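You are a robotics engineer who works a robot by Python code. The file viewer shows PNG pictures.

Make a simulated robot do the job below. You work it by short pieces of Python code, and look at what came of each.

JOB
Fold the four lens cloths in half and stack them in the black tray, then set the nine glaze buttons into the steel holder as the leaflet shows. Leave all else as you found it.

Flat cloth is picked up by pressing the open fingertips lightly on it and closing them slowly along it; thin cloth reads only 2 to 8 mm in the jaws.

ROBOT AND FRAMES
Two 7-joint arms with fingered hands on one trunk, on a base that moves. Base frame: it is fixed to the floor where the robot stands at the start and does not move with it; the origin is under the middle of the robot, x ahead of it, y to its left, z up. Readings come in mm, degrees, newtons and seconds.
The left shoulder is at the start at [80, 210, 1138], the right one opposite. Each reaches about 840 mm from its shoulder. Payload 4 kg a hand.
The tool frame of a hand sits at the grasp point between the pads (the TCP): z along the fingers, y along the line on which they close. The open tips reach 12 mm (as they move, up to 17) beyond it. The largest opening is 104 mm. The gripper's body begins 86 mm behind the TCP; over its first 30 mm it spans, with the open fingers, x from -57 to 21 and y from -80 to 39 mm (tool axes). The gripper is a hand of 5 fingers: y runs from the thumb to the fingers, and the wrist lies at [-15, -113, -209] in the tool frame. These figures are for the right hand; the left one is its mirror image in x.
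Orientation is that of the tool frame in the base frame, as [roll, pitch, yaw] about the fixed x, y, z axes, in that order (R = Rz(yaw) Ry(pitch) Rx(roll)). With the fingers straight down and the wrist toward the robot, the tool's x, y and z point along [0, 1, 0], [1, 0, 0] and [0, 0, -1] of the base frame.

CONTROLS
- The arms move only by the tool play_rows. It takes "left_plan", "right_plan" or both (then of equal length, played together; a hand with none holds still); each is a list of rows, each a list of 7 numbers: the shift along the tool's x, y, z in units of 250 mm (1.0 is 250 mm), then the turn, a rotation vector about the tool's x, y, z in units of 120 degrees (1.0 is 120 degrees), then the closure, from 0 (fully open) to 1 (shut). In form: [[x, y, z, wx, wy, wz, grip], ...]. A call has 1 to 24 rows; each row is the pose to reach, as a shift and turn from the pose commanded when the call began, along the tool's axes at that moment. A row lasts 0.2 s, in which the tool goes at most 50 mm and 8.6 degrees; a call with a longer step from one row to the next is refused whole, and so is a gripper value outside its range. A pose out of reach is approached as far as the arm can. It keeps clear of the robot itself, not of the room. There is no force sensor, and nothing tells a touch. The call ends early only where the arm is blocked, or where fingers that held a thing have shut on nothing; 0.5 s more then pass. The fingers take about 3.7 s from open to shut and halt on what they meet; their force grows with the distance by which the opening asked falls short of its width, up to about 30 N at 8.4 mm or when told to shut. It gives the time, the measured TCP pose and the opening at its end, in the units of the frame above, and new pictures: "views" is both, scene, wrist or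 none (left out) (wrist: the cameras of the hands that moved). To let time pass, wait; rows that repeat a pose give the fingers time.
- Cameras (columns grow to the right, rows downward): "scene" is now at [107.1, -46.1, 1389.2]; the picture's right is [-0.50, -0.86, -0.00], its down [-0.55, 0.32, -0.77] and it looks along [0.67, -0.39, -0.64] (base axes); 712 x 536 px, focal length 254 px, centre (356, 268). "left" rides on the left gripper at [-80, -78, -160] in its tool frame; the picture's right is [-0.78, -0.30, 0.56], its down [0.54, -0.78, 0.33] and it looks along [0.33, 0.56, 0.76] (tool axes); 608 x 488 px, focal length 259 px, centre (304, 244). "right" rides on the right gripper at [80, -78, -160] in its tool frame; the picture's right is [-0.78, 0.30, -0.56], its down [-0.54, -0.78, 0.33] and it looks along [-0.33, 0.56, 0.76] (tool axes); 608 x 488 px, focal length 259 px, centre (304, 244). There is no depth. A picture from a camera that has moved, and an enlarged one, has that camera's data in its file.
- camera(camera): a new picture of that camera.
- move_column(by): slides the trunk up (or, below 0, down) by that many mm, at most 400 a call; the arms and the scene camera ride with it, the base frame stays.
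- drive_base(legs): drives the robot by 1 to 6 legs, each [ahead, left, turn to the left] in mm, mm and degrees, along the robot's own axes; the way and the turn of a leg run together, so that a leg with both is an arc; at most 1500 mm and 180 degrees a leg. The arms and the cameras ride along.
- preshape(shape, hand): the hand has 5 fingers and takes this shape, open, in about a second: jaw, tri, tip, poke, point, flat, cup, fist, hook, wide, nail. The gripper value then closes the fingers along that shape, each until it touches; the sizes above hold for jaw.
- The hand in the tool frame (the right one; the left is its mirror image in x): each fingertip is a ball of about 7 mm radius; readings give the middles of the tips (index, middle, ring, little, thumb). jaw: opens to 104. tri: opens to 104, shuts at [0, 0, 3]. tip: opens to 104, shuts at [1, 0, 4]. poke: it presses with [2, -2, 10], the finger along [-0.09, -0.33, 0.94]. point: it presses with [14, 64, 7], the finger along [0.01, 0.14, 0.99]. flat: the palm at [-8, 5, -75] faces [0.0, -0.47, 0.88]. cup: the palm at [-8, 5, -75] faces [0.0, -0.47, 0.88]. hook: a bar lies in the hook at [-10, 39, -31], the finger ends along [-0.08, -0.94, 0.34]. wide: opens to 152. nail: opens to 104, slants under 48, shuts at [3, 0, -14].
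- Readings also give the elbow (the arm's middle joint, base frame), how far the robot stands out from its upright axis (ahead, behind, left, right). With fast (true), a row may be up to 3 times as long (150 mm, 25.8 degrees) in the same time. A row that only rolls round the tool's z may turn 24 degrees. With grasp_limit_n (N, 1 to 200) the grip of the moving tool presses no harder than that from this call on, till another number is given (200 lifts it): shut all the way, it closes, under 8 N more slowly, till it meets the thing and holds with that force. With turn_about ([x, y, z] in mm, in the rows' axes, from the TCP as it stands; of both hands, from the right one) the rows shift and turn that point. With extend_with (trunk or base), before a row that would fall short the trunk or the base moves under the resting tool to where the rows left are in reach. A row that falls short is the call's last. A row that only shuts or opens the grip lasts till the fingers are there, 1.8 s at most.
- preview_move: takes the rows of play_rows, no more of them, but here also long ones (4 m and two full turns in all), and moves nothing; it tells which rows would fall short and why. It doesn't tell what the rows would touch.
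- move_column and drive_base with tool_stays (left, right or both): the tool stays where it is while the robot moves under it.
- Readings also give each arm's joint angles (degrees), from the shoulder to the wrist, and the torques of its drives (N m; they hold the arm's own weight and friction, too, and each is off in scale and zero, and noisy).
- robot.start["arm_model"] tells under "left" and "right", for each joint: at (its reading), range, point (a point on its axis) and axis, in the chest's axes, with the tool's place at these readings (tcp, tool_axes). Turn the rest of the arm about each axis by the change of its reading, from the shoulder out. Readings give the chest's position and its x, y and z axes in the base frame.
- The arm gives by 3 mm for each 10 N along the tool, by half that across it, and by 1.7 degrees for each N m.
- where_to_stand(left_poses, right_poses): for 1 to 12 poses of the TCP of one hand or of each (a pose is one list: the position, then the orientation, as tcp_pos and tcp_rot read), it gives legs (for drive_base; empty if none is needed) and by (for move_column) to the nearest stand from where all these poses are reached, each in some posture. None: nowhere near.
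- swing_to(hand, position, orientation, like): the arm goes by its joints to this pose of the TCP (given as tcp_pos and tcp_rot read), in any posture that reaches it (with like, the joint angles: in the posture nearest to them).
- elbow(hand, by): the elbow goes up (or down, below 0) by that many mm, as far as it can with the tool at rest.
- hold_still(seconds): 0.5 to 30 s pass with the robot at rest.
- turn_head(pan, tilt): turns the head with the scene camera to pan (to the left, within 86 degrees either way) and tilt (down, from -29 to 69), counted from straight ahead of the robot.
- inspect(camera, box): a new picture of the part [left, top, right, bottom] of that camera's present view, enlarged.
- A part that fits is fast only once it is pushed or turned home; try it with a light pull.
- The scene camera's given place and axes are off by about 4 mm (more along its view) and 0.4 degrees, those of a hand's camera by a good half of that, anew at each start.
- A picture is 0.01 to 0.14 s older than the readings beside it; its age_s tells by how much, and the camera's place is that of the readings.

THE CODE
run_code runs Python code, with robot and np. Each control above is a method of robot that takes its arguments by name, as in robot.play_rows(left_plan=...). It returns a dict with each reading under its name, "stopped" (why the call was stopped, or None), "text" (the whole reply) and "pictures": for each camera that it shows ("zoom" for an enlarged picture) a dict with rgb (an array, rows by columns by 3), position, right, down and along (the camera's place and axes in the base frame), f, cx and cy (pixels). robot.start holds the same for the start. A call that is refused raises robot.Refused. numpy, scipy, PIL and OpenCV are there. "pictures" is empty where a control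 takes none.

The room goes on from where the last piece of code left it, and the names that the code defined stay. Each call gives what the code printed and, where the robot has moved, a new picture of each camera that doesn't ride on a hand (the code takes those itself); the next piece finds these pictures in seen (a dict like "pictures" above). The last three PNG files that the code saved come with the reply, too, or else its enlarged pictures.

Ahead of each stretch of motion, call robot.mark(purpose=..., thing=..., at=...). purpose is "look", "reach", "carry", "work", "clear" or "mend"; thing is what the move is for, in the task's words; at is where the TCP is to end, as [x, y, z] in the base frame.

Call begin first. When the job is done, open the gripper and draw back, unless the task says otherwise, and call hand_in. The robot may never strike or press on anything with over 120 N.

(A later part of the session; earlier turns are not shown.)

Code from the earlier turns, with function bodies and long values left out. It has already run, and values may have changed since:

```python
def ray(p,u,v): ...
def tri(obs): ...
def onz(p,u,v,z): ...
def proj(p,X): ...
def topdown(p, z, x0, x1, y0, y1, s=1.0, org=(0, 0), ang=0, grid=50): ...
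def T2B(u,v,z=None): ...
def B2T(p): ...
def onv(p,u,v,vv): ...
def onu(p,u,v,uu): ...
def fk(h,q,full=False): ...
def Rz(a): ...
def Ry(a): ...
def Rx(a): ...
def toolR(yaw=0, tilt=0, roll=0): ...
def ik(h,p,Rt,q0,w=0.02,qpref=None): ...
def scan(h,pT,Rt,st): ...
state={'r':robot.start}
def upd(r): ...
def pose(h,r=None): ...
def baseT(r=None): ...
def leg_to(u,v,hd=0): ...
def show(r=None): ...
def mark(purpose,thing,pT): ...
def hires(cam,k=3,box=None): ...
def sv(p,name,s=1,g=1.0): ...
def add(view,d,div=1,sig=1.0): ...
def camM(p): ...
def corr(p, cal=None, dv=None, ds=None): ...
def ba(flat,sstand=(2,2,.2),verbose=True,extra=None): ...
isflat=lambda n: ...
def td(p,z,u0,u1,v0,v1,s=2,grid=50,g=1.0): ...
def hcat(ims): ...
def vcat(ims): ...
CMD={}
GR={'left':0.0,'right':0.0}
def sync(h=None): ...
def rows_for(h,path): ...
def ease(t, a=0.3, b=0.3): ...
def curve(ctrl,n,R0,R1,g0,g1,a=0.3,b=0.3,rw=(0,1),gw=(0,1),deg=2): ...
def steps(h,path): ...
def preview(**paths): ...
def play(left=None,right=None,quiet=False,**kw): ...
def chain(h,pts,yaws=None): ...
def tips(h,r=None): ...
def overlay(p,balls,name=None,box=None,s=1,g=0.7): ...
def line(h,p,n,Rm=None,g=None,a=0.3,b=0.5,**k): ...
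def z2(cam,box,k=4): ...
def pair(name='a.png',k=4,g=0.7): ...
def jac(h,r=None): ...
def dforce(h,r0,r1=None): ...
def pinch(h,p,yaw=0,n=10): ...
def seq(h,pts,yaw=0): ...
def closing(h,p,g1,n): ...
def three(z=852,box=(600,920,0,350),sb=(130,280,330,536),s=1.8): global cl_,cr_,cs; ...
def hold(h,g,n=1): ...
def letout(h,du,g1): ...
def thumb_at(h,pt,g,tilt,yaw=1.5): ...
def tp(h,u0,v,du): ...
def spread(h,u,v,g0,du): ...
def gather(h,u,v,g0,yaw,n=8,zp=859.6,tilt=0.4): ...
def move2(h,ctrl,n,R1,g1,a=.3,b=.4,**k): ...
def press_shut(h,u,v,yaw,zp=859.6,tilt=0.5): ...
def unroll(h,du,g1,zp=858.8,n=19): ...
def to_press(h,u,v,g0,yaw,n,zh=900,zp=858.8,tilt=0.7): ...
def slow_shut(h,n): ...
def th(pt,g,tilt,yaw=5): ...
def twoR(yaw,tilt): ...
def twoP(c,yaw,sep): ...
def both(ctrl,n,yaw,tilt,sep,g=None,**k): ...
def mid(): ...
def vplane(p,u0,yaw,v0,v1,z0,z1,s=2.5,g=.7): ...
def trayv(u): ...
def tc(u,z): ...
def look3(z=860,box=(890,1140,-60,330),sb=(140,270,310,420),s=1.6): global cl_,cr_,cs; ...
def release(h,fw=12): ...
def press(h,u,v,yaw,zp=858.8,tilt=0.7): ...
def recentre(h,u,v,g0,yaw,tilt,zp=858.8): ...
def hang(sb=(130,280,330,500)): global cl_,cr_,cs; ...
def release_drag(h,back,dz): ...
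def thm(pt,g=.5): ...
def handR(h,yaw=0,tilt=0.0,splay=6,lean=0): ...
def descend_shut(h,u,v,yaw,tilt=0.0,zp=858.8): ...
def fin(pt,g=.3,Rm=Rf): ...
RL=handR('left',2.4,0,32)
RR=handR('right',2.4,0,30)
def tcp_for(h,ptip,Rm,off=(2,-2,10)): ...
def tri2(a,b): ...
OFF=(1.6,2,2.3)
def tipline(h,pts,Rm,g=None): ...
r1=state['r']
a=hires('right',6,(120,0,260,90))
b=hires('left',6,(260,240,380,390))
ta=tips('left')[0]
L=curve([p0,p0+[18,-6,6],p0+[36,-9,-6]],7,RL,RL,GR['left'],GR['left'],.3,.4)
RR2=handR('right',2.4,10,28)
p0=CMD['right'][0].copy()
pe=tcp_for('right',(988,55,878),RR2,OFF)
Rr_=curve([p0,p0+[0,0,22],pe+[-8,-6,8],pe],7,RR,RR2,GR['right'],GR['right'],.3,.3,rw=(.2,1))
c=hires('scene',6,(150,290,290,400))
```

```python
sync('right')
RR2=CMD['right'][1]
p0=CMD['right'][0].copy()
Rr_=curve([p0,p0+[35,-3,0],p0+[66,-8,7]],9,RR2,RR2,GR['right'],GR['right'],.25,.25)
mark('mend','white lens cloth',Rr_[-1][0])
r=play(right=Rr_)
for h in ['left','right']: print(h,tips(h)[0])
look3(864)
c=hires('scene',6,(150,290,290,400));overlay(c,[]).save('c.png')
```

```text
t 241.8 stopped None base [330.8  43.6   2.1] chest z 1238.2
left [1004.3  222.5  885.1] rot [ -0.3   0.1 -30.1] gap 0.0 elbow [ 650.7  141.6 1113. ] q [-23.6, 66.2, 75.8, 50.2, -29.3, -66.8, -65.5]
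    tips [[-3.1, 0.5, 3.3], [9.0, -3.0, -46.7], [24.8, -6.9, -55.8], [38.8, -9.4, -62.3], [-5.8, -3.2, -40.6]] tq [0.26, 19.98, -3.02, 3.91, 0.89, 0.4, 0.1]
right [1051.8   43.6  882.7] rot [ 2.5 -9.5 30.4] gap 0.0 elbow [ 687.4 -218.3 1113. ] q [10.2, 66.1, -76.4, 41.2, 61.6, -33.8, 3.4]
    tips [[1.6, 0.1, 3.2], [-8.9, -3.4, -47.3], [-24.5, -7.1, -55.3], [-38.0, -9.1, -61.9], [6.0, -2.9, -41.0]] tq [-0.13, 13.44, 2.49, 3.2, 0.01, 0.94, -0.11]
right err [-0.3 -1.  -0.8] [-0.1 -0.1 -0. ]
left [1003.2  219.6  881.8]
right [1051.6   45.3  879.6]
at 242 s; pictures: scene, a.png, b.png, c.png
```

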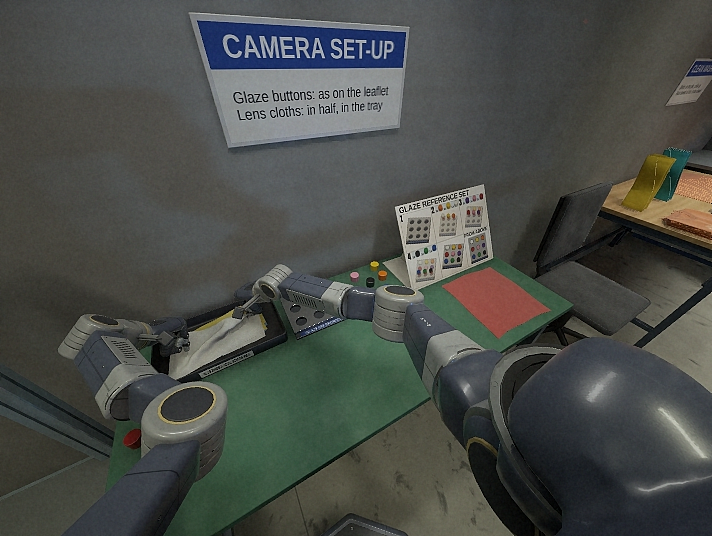

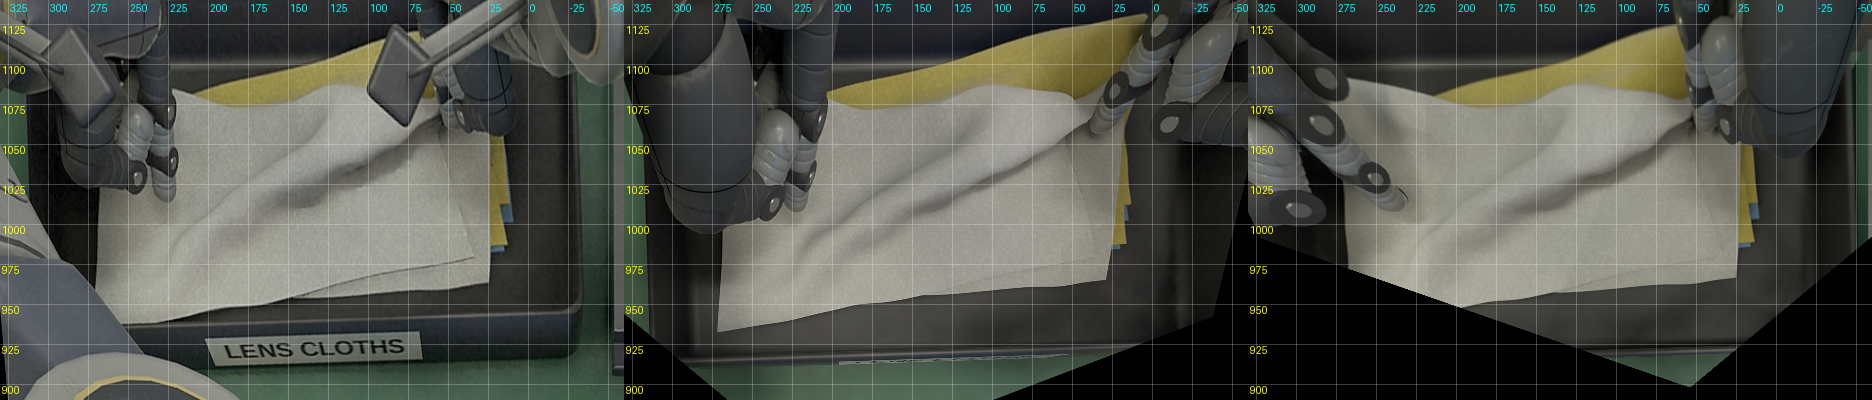

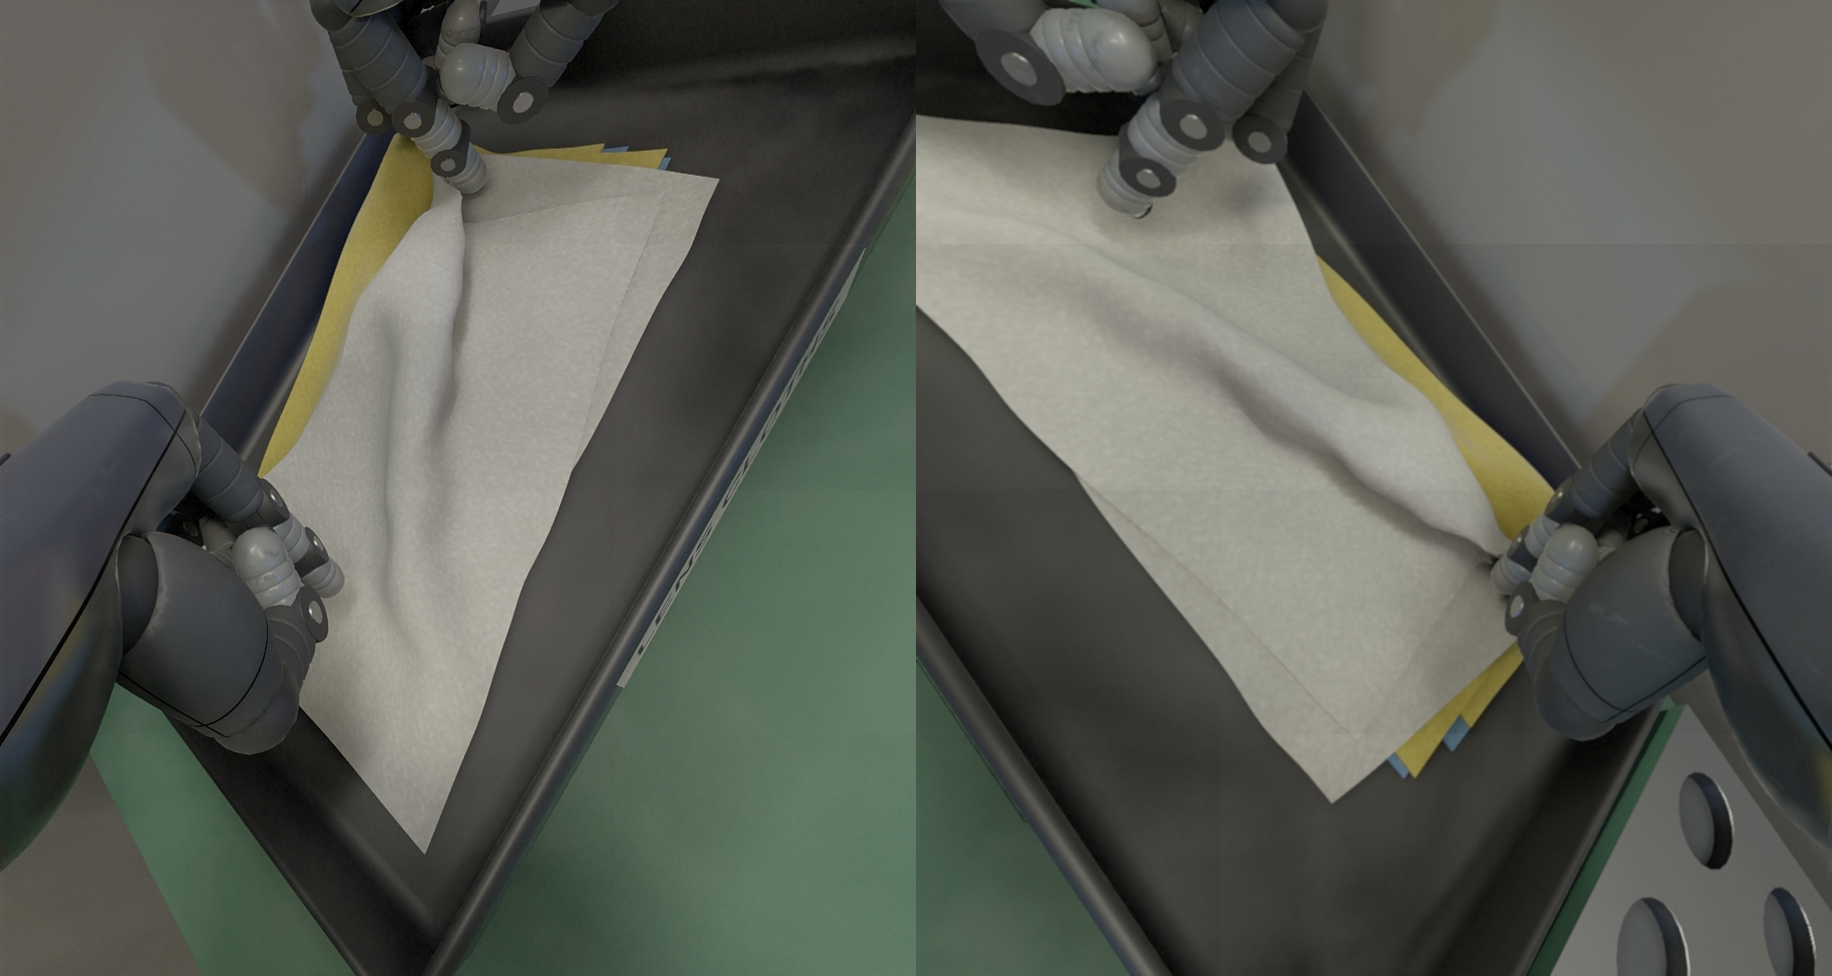

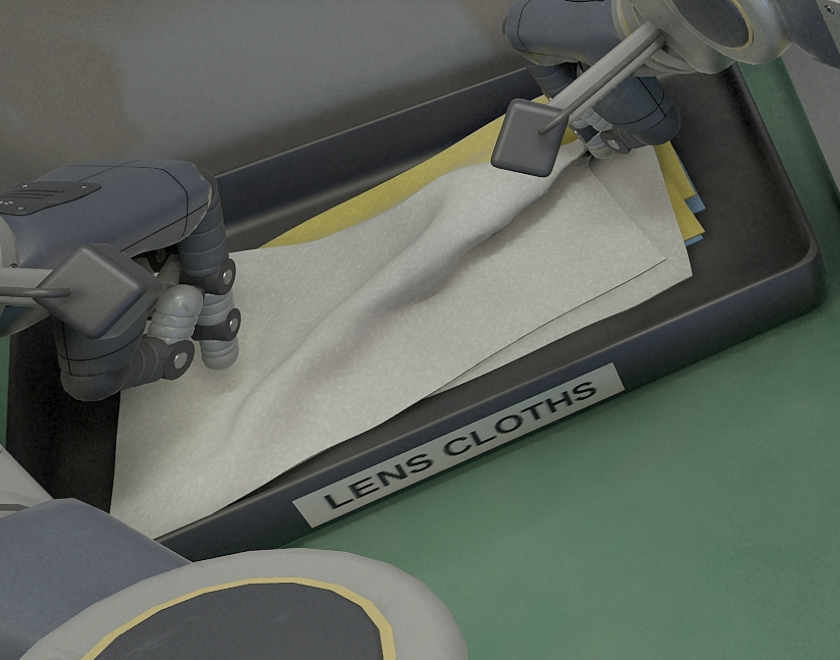

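```python
sync()
RL2=handR('left',2.4,-5,37,-10)
def tcp2(h,ptip,Rm):
    return np.array(ptip,float)-Rm@np.array(state['r'][h+'_fingertips'][0])
pl,Rl=CMD['left'];pr,Rr=CMD['right']
a=tcp2('left',(943,262,874),RL2)
L=curve([pl,pl+[-25,15,18],a+[0,0,22],a],9,Rl,RL2,GR['left'],GR['left'],.3,.3,rw=(0,.8))
L+=[(tcp2('left',(943,262,z),RL2),RL2,GR['left']) for z in (867,862.5,861)]
b=tcp2('right',(992,62,880),Rr)
Rr_=curve([pr,pr+[0,0,26],b+[5,0,26],b],12,Rr,Rr,GR['right'],GR['right'],.3,.3)
preview(left=L,right=Rr_)
r0=state['r']
mark('mend','white lens cloth',L[-1][0])
r=play(left=L,right=Rr_)
for h in ['left','right']: print(h,tips(h)[0],dforce(h,r0))
look3(862)
c=hires('scene',6,(150,290,290,400));overlay(c,[]).save('c.png')
```

```text
{'left': array([12.5,  2.1]), 'right': array([9.4, 0. ])} every row is in reach
left fingertips at the last pose, as now bent (base frame): [[973.0, -106.0, 862.0], [976.0, -105.0, 913.0], [986.0, -94.0, 924.0], [995.0, -87.0, 934.0], [964.0, -112.0, 905.0]]
right fingertips at the last pose, as now bent (base frame): [[945.0, -308.0, 881.0], [934.0, -321.0, 930.0], [933.0, -338.0, 937.0], [931.0, -351.0, 944.0], [934.0, -306.0, 924.0]]
t 244.8 stopped None base [330.8  43.6   2.1] chest z 1237.8
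left [944.  263.5 865.4] rot [ 11.3   1.6 -34.8] gap 0.0 elbow [ 612.1  114.4 1076. ] q [-32.6, 58.3, 76.9, 68.9, -27.3, -70.7, -78.2]
    tips [[-2.0, 0.5, 3.1], [8.9, -3.8, -47.3], [24.8, -6.9, -55.8], [38.8, -9.4, -62.3], [-5.8, -3.2, -40.6]] tq [0.02, 15.42, -3.21, 4.72, 0.72, 0.33, 0.13]
right [992.2  60.8 883.7] rot [ 2.5 -9.5 30.4] gap 0.0 elbow [ 669.5 -249.1 1095. ] q [17.5, 62.2, -81.0, 60.8, 44.8, -39.1, 22.9]
    tips [[1.6, 0.1, 3.2], [-8.9, -3.4, -47.3], [-24.5, -7.1, -55.3], [-38.0, -9.1, -61.9], [6.0, -2.9, -41.0]] tq [0.13, 12.26, 3.04, 3.31, -0.05, 0.74, -0.13]
left err [-0.3 -0.6  0.6] [ 0.  -0.2  0.1]
right err [-0.   0.5  0.6] [0. 0. 0.]
left [943.3 262.2 862. ] [ 4.3 -1.3  3.2]
right [992.   62.5 880.6] [1.5 0.7 0.2]
at 245 s; pictures: scene, a.png, b.png, c.png
```

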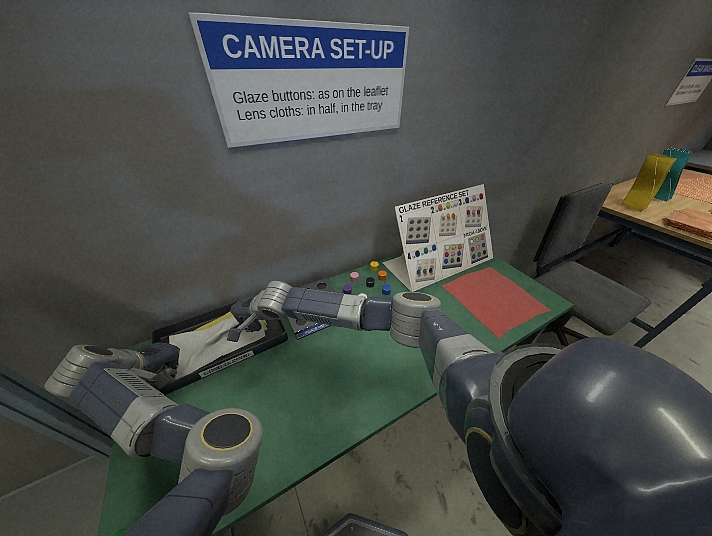

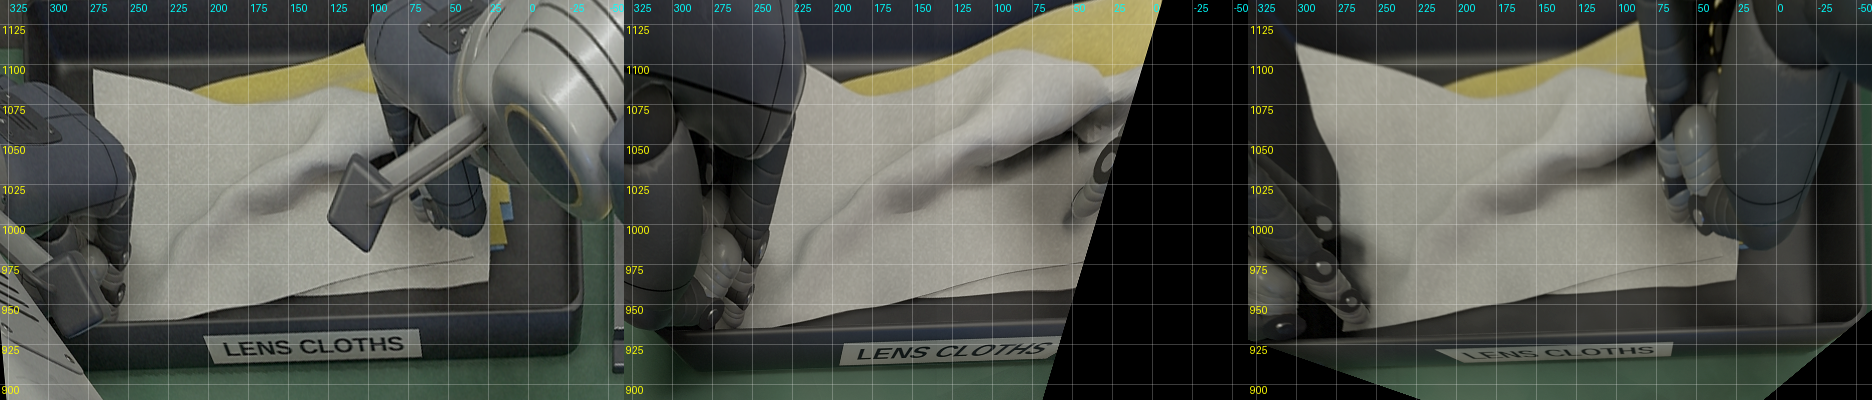

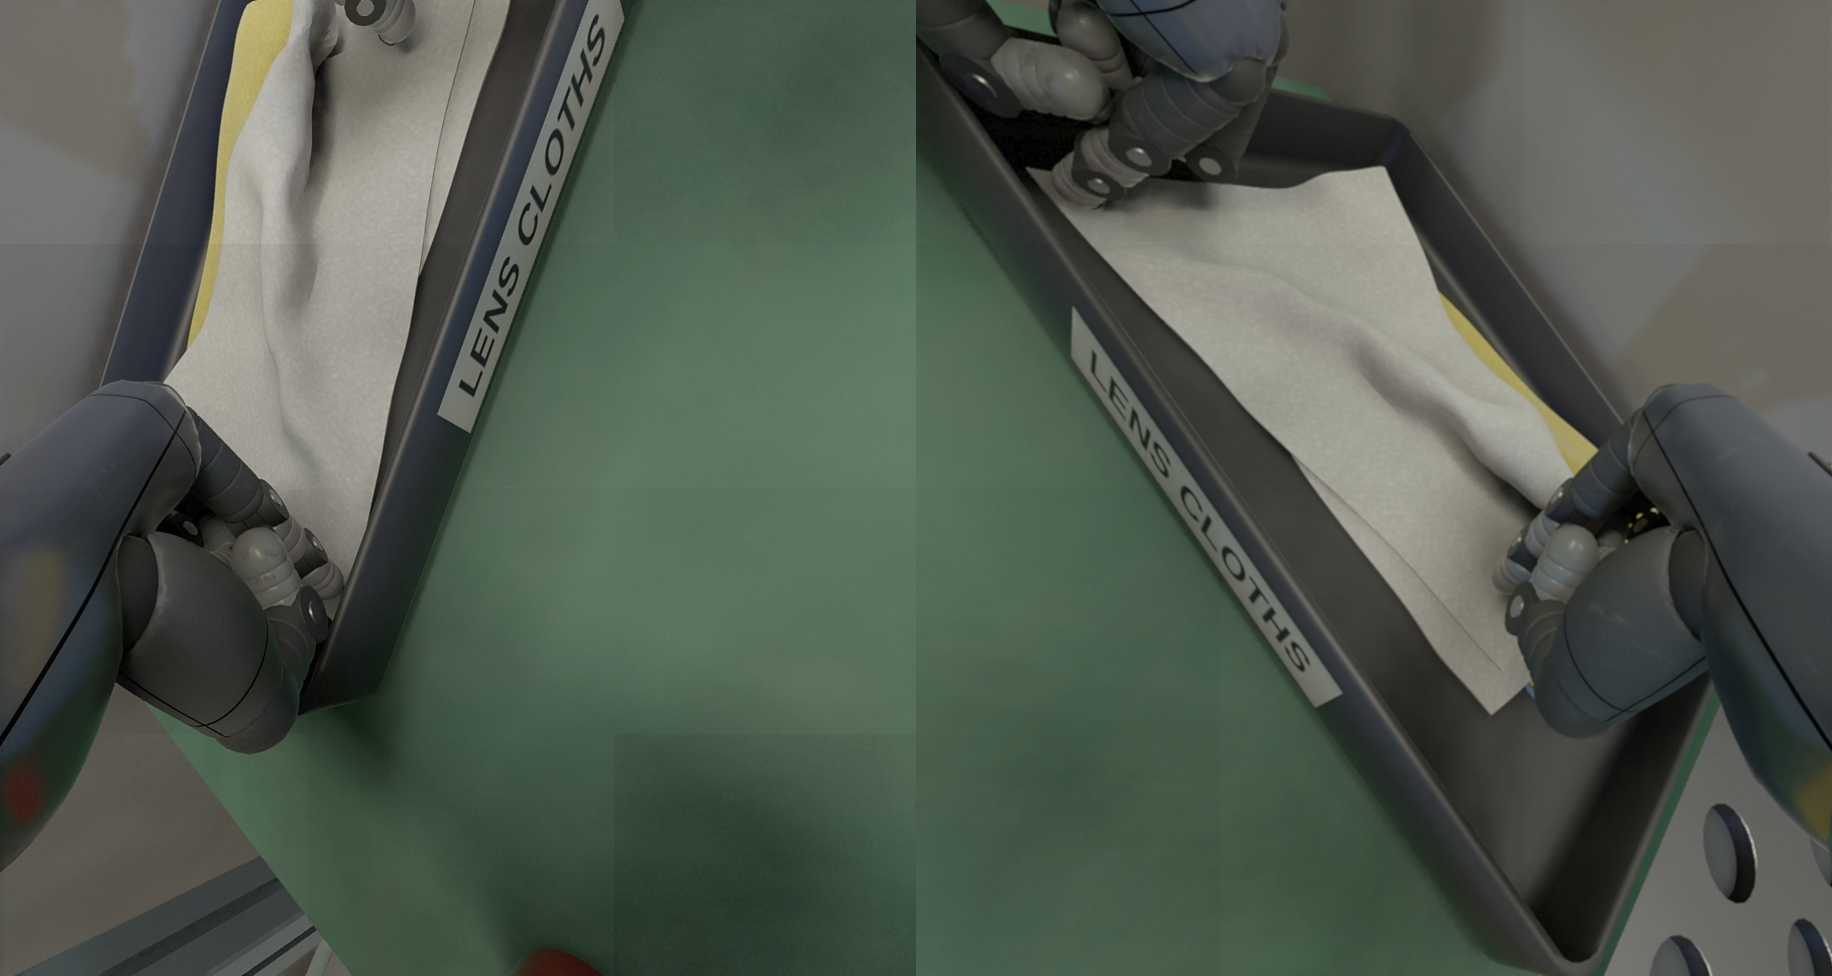

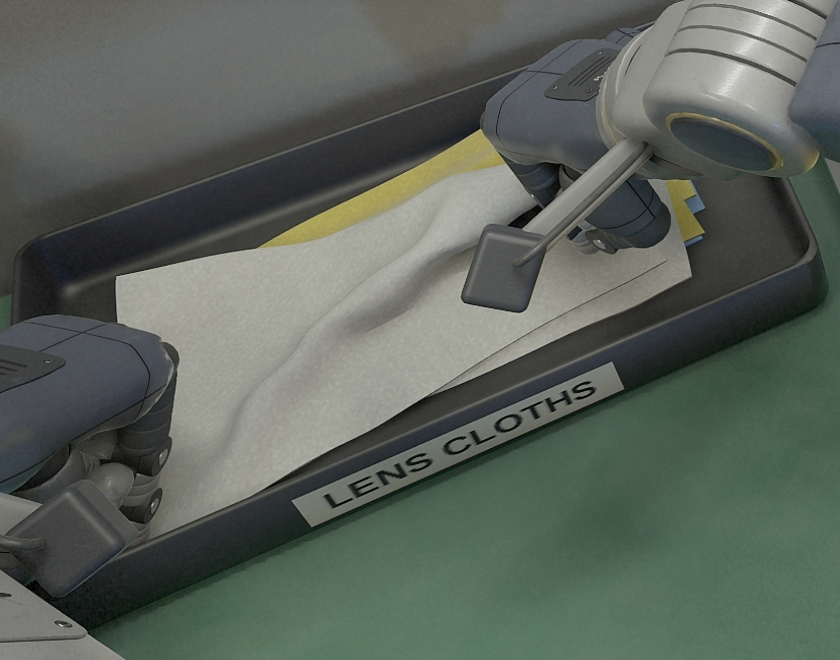

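```python
p0=CMD['left'][0].copy();r1=state['r']
L=[(p0+np.array([d,-d*.15,z]),RL2,GR['left']) for d,z in [(1,-.6),(4,-.7),(9,-.7),(15,-.5),(20,-.2),(24,.3),(25,.5)]]
mark('mend','white lens cloth',L[-1][0])
r=play(left=L)
for h in ['left','right']: print(h,tips(h)[0],dforce(h,r0))
look3(862)
c=hires('scene',6,(150,290,290,400));overlay(c,[]).save('c.png')
```

```text
t 246.5 stopped None base [330.8  43.6   2.1] chest z 1237.9
left [968.6 260.3 866.1] rot [ 11.3   1.6 -34.8] gap 0.0 elbow [ 625.6  126.3 1085. ] q [-28.8, 60.3, 74.6, 61.5, -29.2, -67.8, -75.4]
    tips [[-1.3, 1.7, 4.2], [9.2, -2.3, -47.4], [24.8, -6.9, -55.8], [38.8, -9.4, -62.3], [-5.8, -3.2, -40.6]] tq [-0.07, 17.1, -3.0, 4.42, 0.75, 0.44, 0.09]
right [991.9  60.2 884. ] rot [ 2.5 -9.5 30.4] gap 0.0 elbow [ 669.  -250.4 1095. ] q [17.7, 62.2, -81.0, 60.9, 44.8, -39.2, 22.8]
    tips [[1.6, 0.1, 3.2], [-8.9, -3.4, -47.3], [-24.5, -7.1, -55.3], [-38.0, -9.1, -61.9], [6.0, -2.9, -41.0]] tq [0.1, 11.8, 3.53, 3.19, -0.06, 0.79, -0.14]
left err [-0.7 -0.1  0.8] [ 0.  -0.2  0.1]
left [969.4 259.1 861.6] [ 2.5 -0.6  2.4]
right [991.7  61.9 880.9] [0.7 0.2 0.8]
at 247 s; pictures: scene, a.png, b.png, c.png
```

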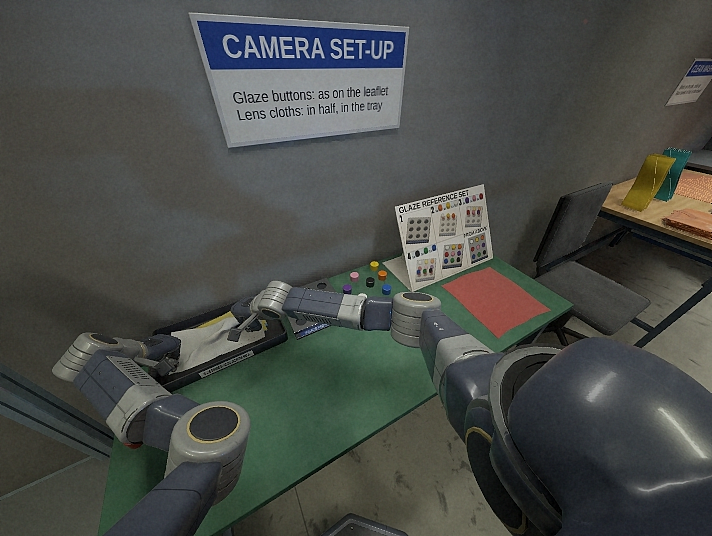

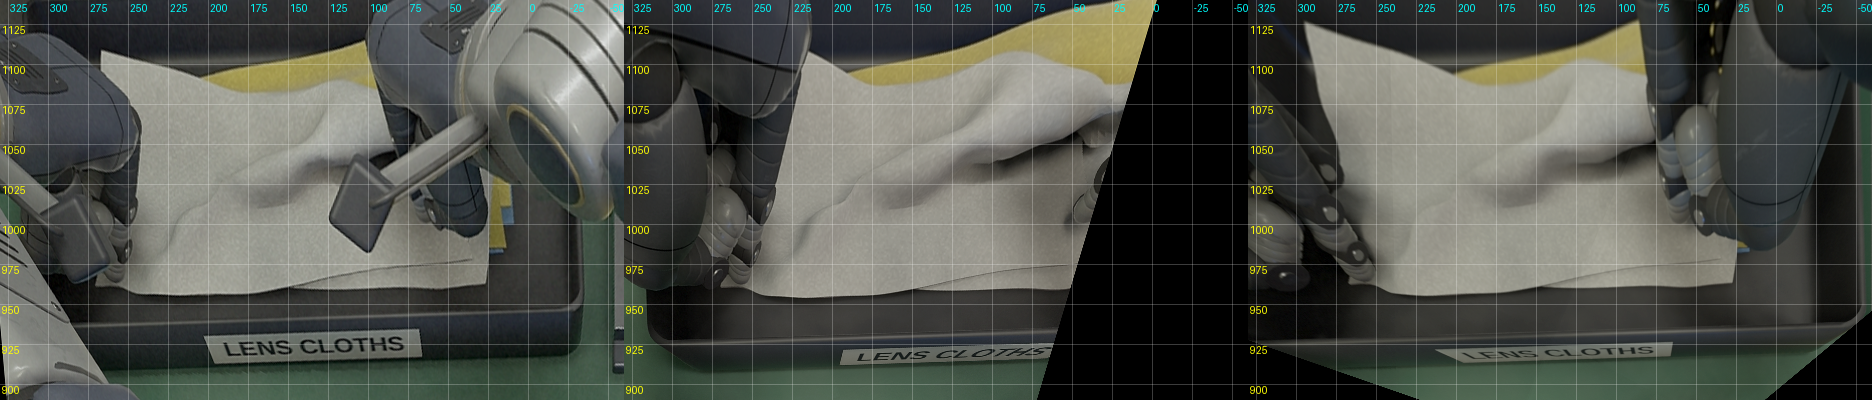

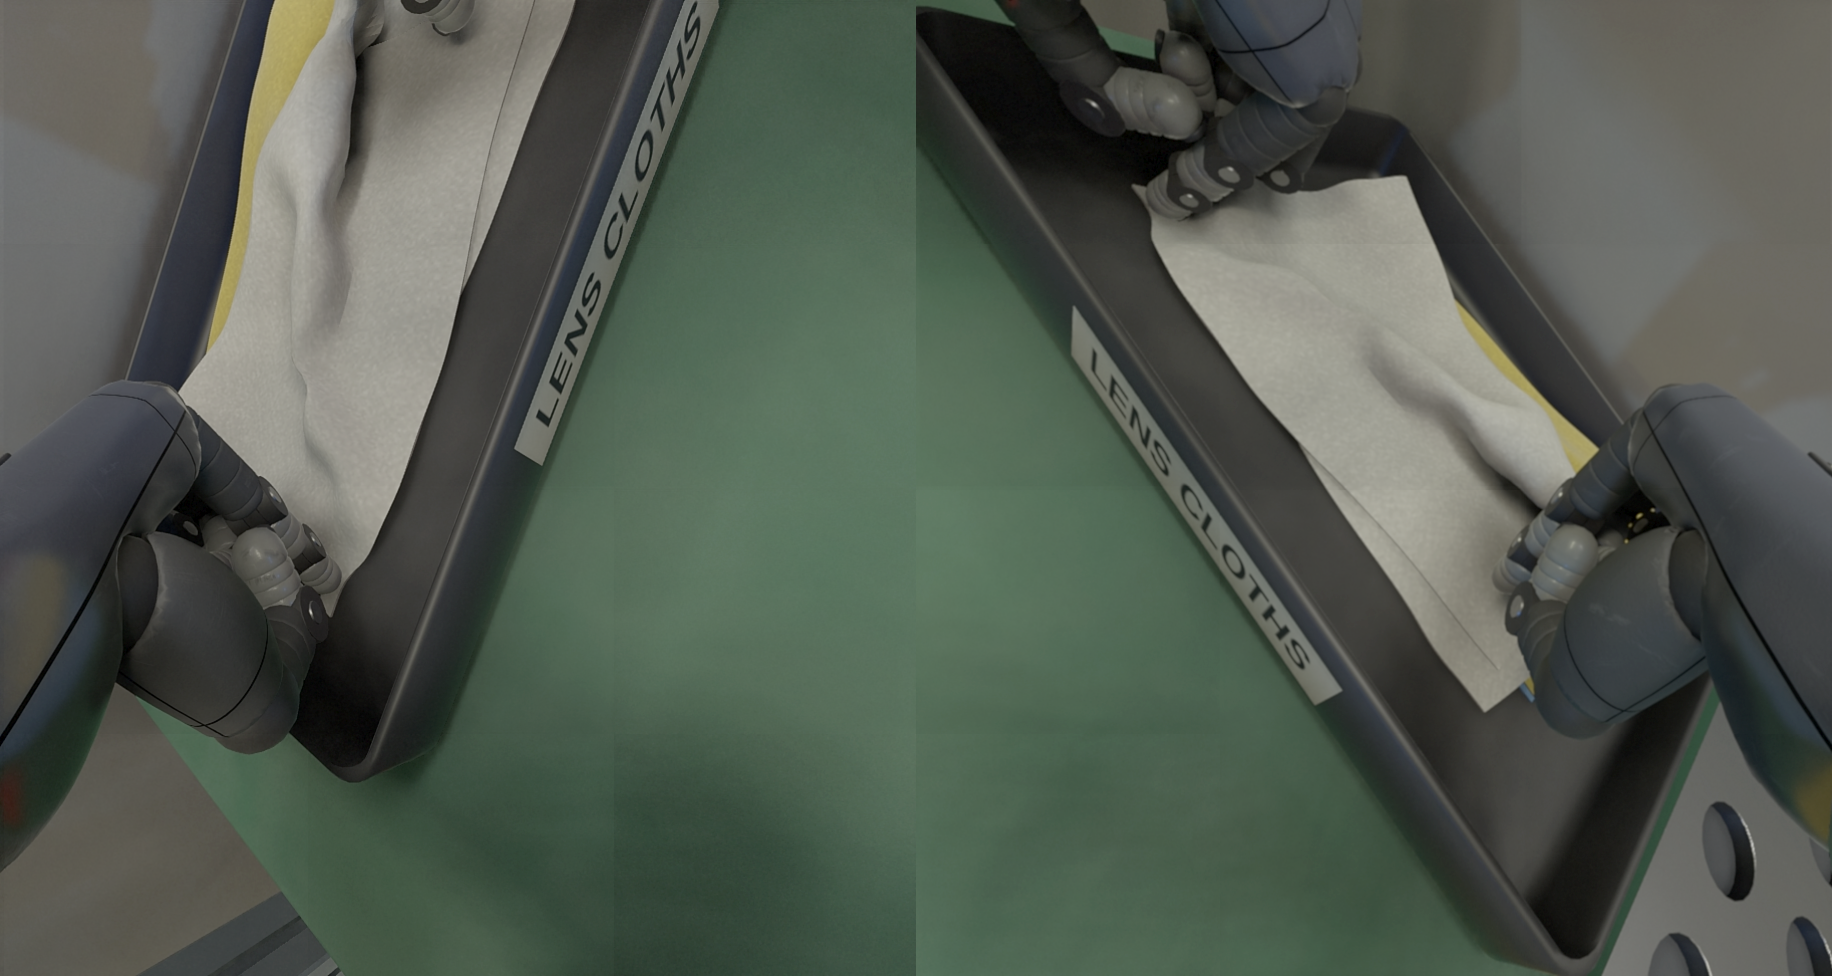

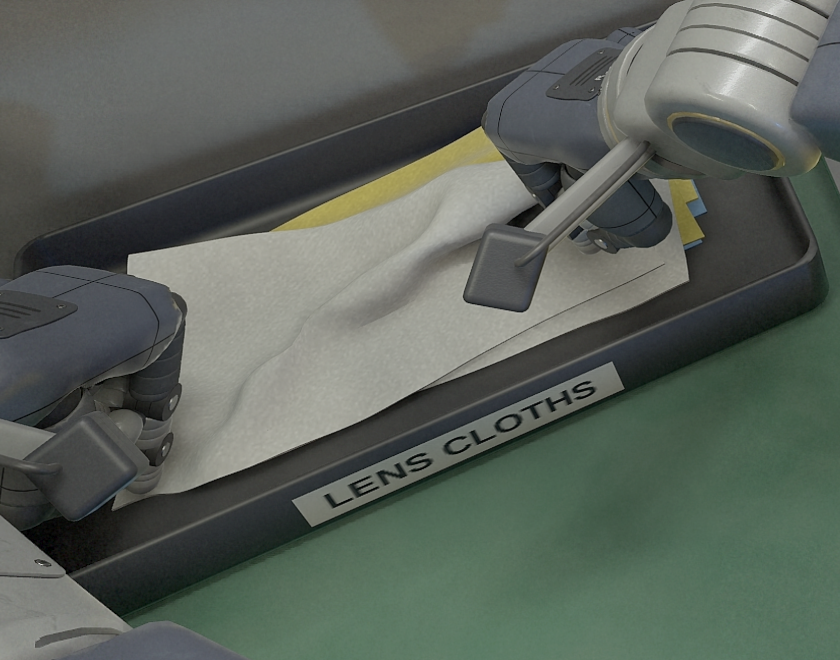

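```python
pr,Rr=CMD['right']
T=lambda *p: tcp2('right',p,Rr)
Rr_=curve([pr,T(1003,82,874),T(1025,95,873),T(1050,102,876),T(1070,104,881)],11,Rr,Rr,GR['right'],GR['right'],.25,.25)
preview(right=Rr_)
mark('mend','white lens cloth',Rr_[-1][0])
r=play(right=Rr_)
for h in ['left','right']: print(h,tips(h)[0],dforce(h,r0))
look3(862)
c=hires('scene',6,(150,290,290,400));overlay(c,[]).save('c.png')
```

```text
{'right': array([10.2,  0. ])} every row is in reach
right fingertips at the last pose, as now bent (base frame): [[1033.0, -298.0, 882.0], [1022.0, -311.0, 931.0], [1021.0, -327.0, 938.0], [1019.0, -341.0, 945.0], [1022.0, -296.0, 925.0]]
t 249.6 stopped None base [330.8  43.6   2.1] chest z 1238.8
left [969.  260.6 865.6] rot [ 11.3   1.6 -34.8] gap 0.0 elbow [ 625.6  126.3 1085. ] q [-28.8, 60.2, 74.7, 61.4, -29.1, -67.6, -75.5]
    tips [[-2.5, 0.2, 3.4], [9.9, -3.5, -47.3], [24.8, -6.9, -55.8], [38.8, -9.4, -62.3], [-5.8, -3.2, -40.6]] tq [0.24, 17.95, -3.41, 4.93, 0.74, 0.47, 0.1]
right [1070.4  103.1  884.8] rot [ 2.5 -9.5 30.4] gap 0.0 elbow [ 699.4 -145.7 1128. ] q [-4.9, 69.5, -71.6, 23.1, 66.5, -31.3, -2.0]
    tips [[1.6, 0.1, 3.2], [-8.9, -3.4, -47.3], [-24.5, -7.1, -55.3], [-38.0, -9.1, -61.9], [6.0, -2.9, -41.0]] tq [0.24, 14.95, 1.11, 2.92, 0.14, 0.89, -0.08]
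right err [0.2 0.8 0.7] [0. 0. 0.]
left [967.9 259.1 861.8] [ 3.  -1.1  0.2]
right [1070.2  104.8  881.7] [ 0.7  1.3 -2. ]
at 250 s; pictures: scene, a.png, b.png, c.png
```

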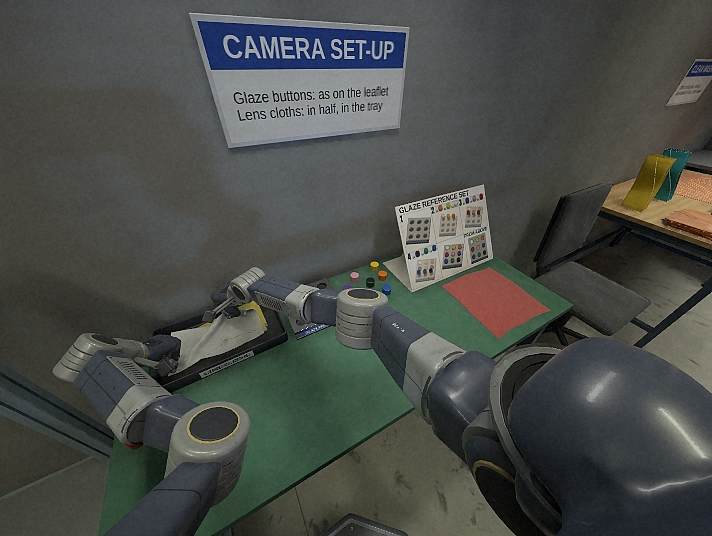

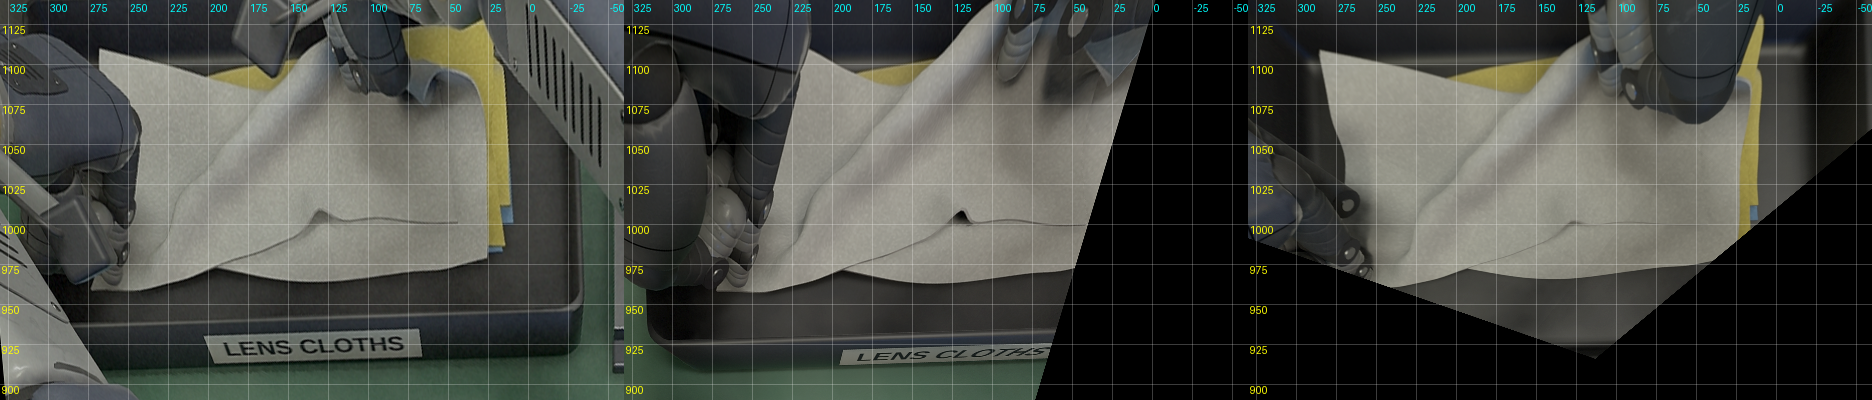

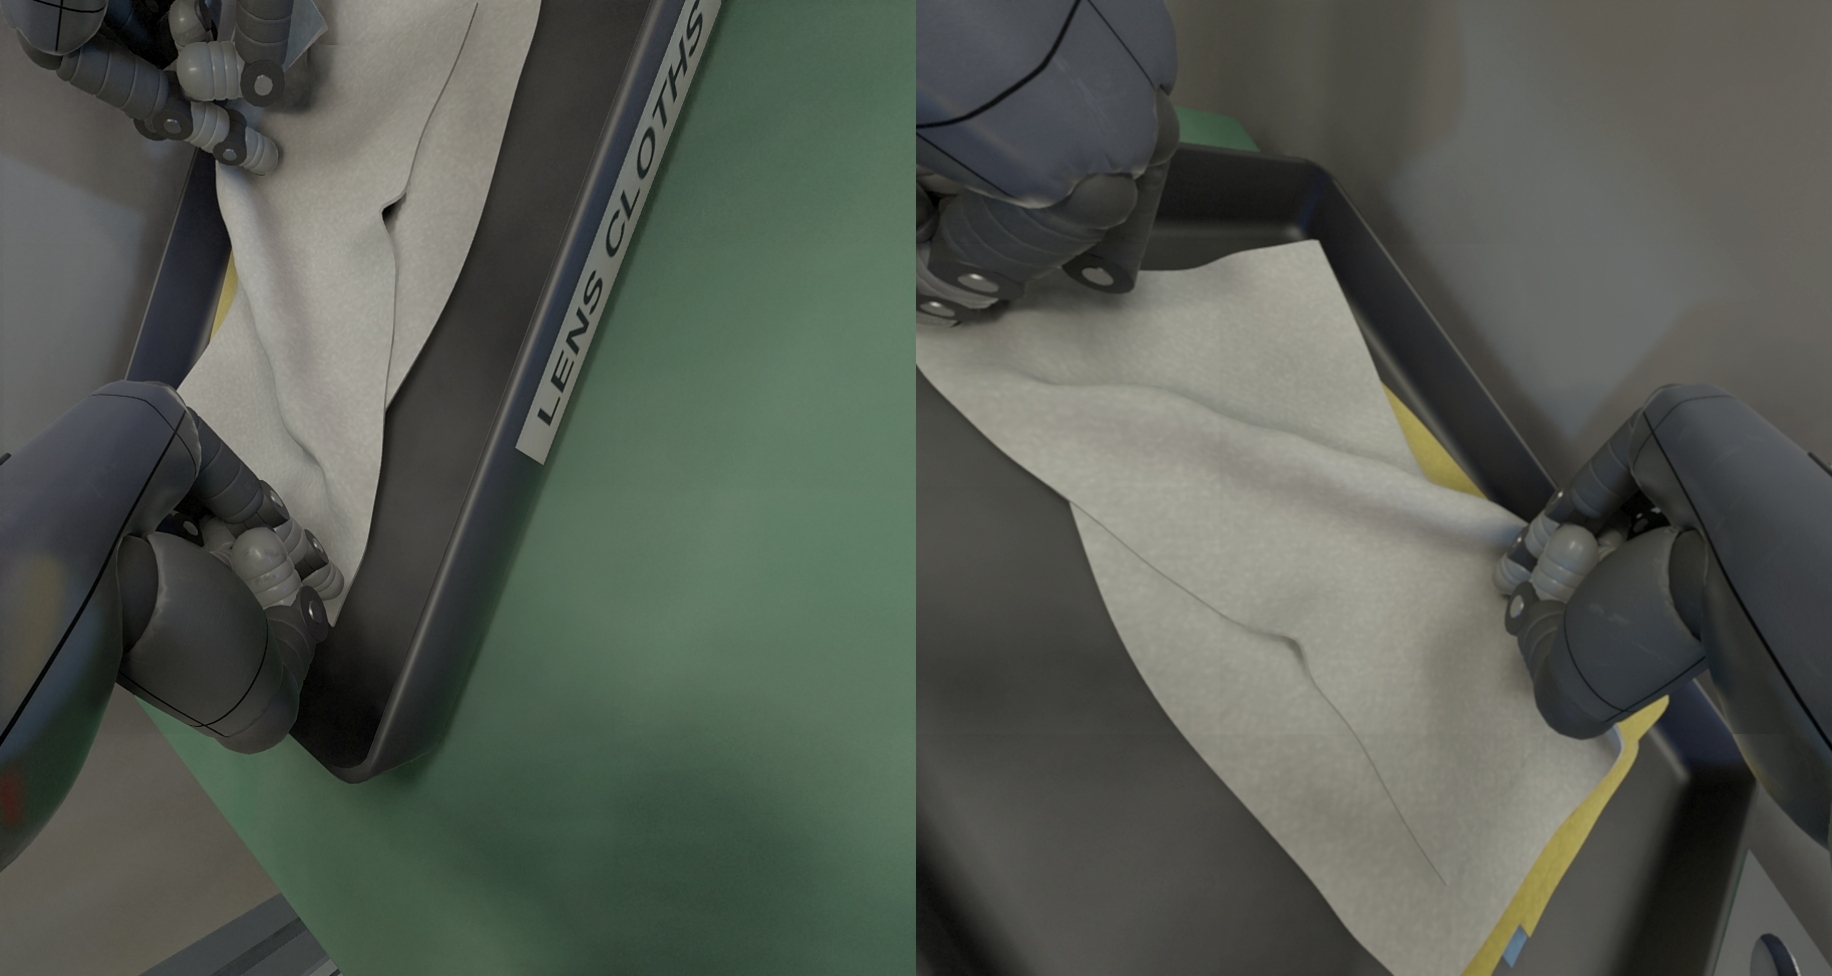

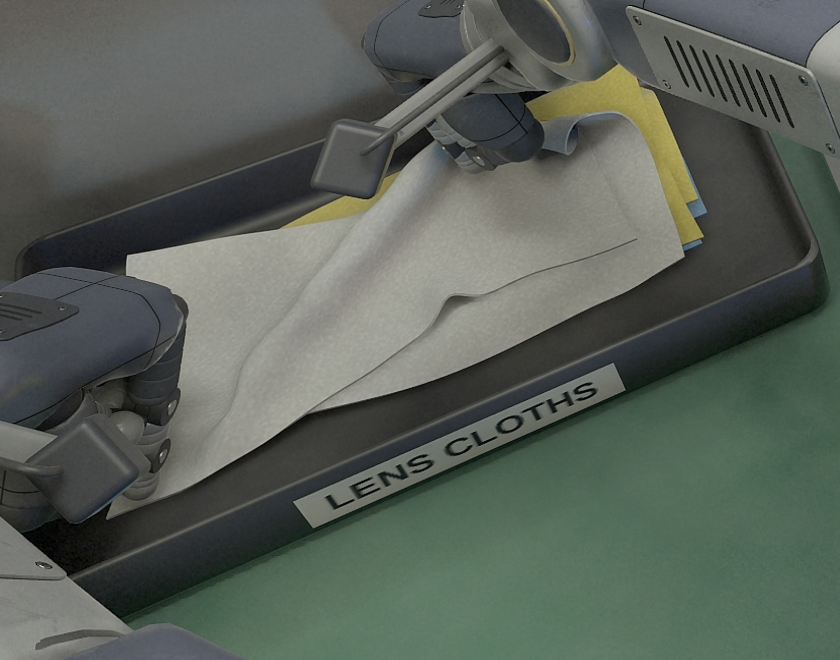

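```python
pr,Rr=CMD['right']
Rr_=curve([pr,pr+[-3,0,22],T(1016,92,902),T(1014,90,874)],9,Rr,Rr,GR['right'],GR['right'],.25,.25)
Rr_+=[(T(*p),Rr,GR['right']) for p in [(1014,90,869.5),(1012,89.5,868.6),(1007,88,868.3),(1001,86,868),(997,85,868)]]
mark('mend','white lens cloth',Rr_[-1][0])
r=play(right=Rr_)
for h in ['left','right']: print(h,tips(h)[0],dforce(h,r0))
look3(862)
c=hires('scene',6,(150,290,290,400));overlay(c,[]).save('c.png')
```

```text
t 253.3 stopped None base [330.8  43.6   2.1] chest z 1237.9
left [969.  260.3 865.6] rot [ 11.3   1.6 -34.8] gap 0.0 elbow [ 625.6  126.3 1085. ] q [-28.8, 60.3, 74.6, 61.4, -29.2, -67.7, -75.5]
    tips [[-2.5, 0.2, 3.4], [9.9, -3.5, -47.3], [24.8, -6.9, -55.8], [38.8, -9.4, -62.3], [-5.8, -3.2, -40.6]] tq [0.28, 17.86, -3.32, 4.81, 0.78, 0.47, 0.09]
right [997.6  83.7 872.6] rot [ 2.5 -9.5 30.4] gap 0.0 elbow [ 677.2 -227.7 1098. ] q [12.5, 62.7, -81.4, 55.6, 44.5, -36.9, 24.8]
    tips [[1.6, 0.1, 3.2], [-8.9, -3.4, -47.3], [-24.5, -7.1, -55.3], [-38.0, -9.1, -61.9], [6.0, -2.9, -41.0]] tq [-0.48, 12.97, 3.3, 3.11, -0.04, 0.8, -0.14]
right err [0.3 0.4 1.5] [0. 0. 0.]
left [967.9 258.9 861.8] [ 2.6 -1.1  0.7]
right [997.3  85.4 869.5] [-0.9 -0.9  0.7]
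at 253 s; pictures: scene, a.png, b.png, c.png
```

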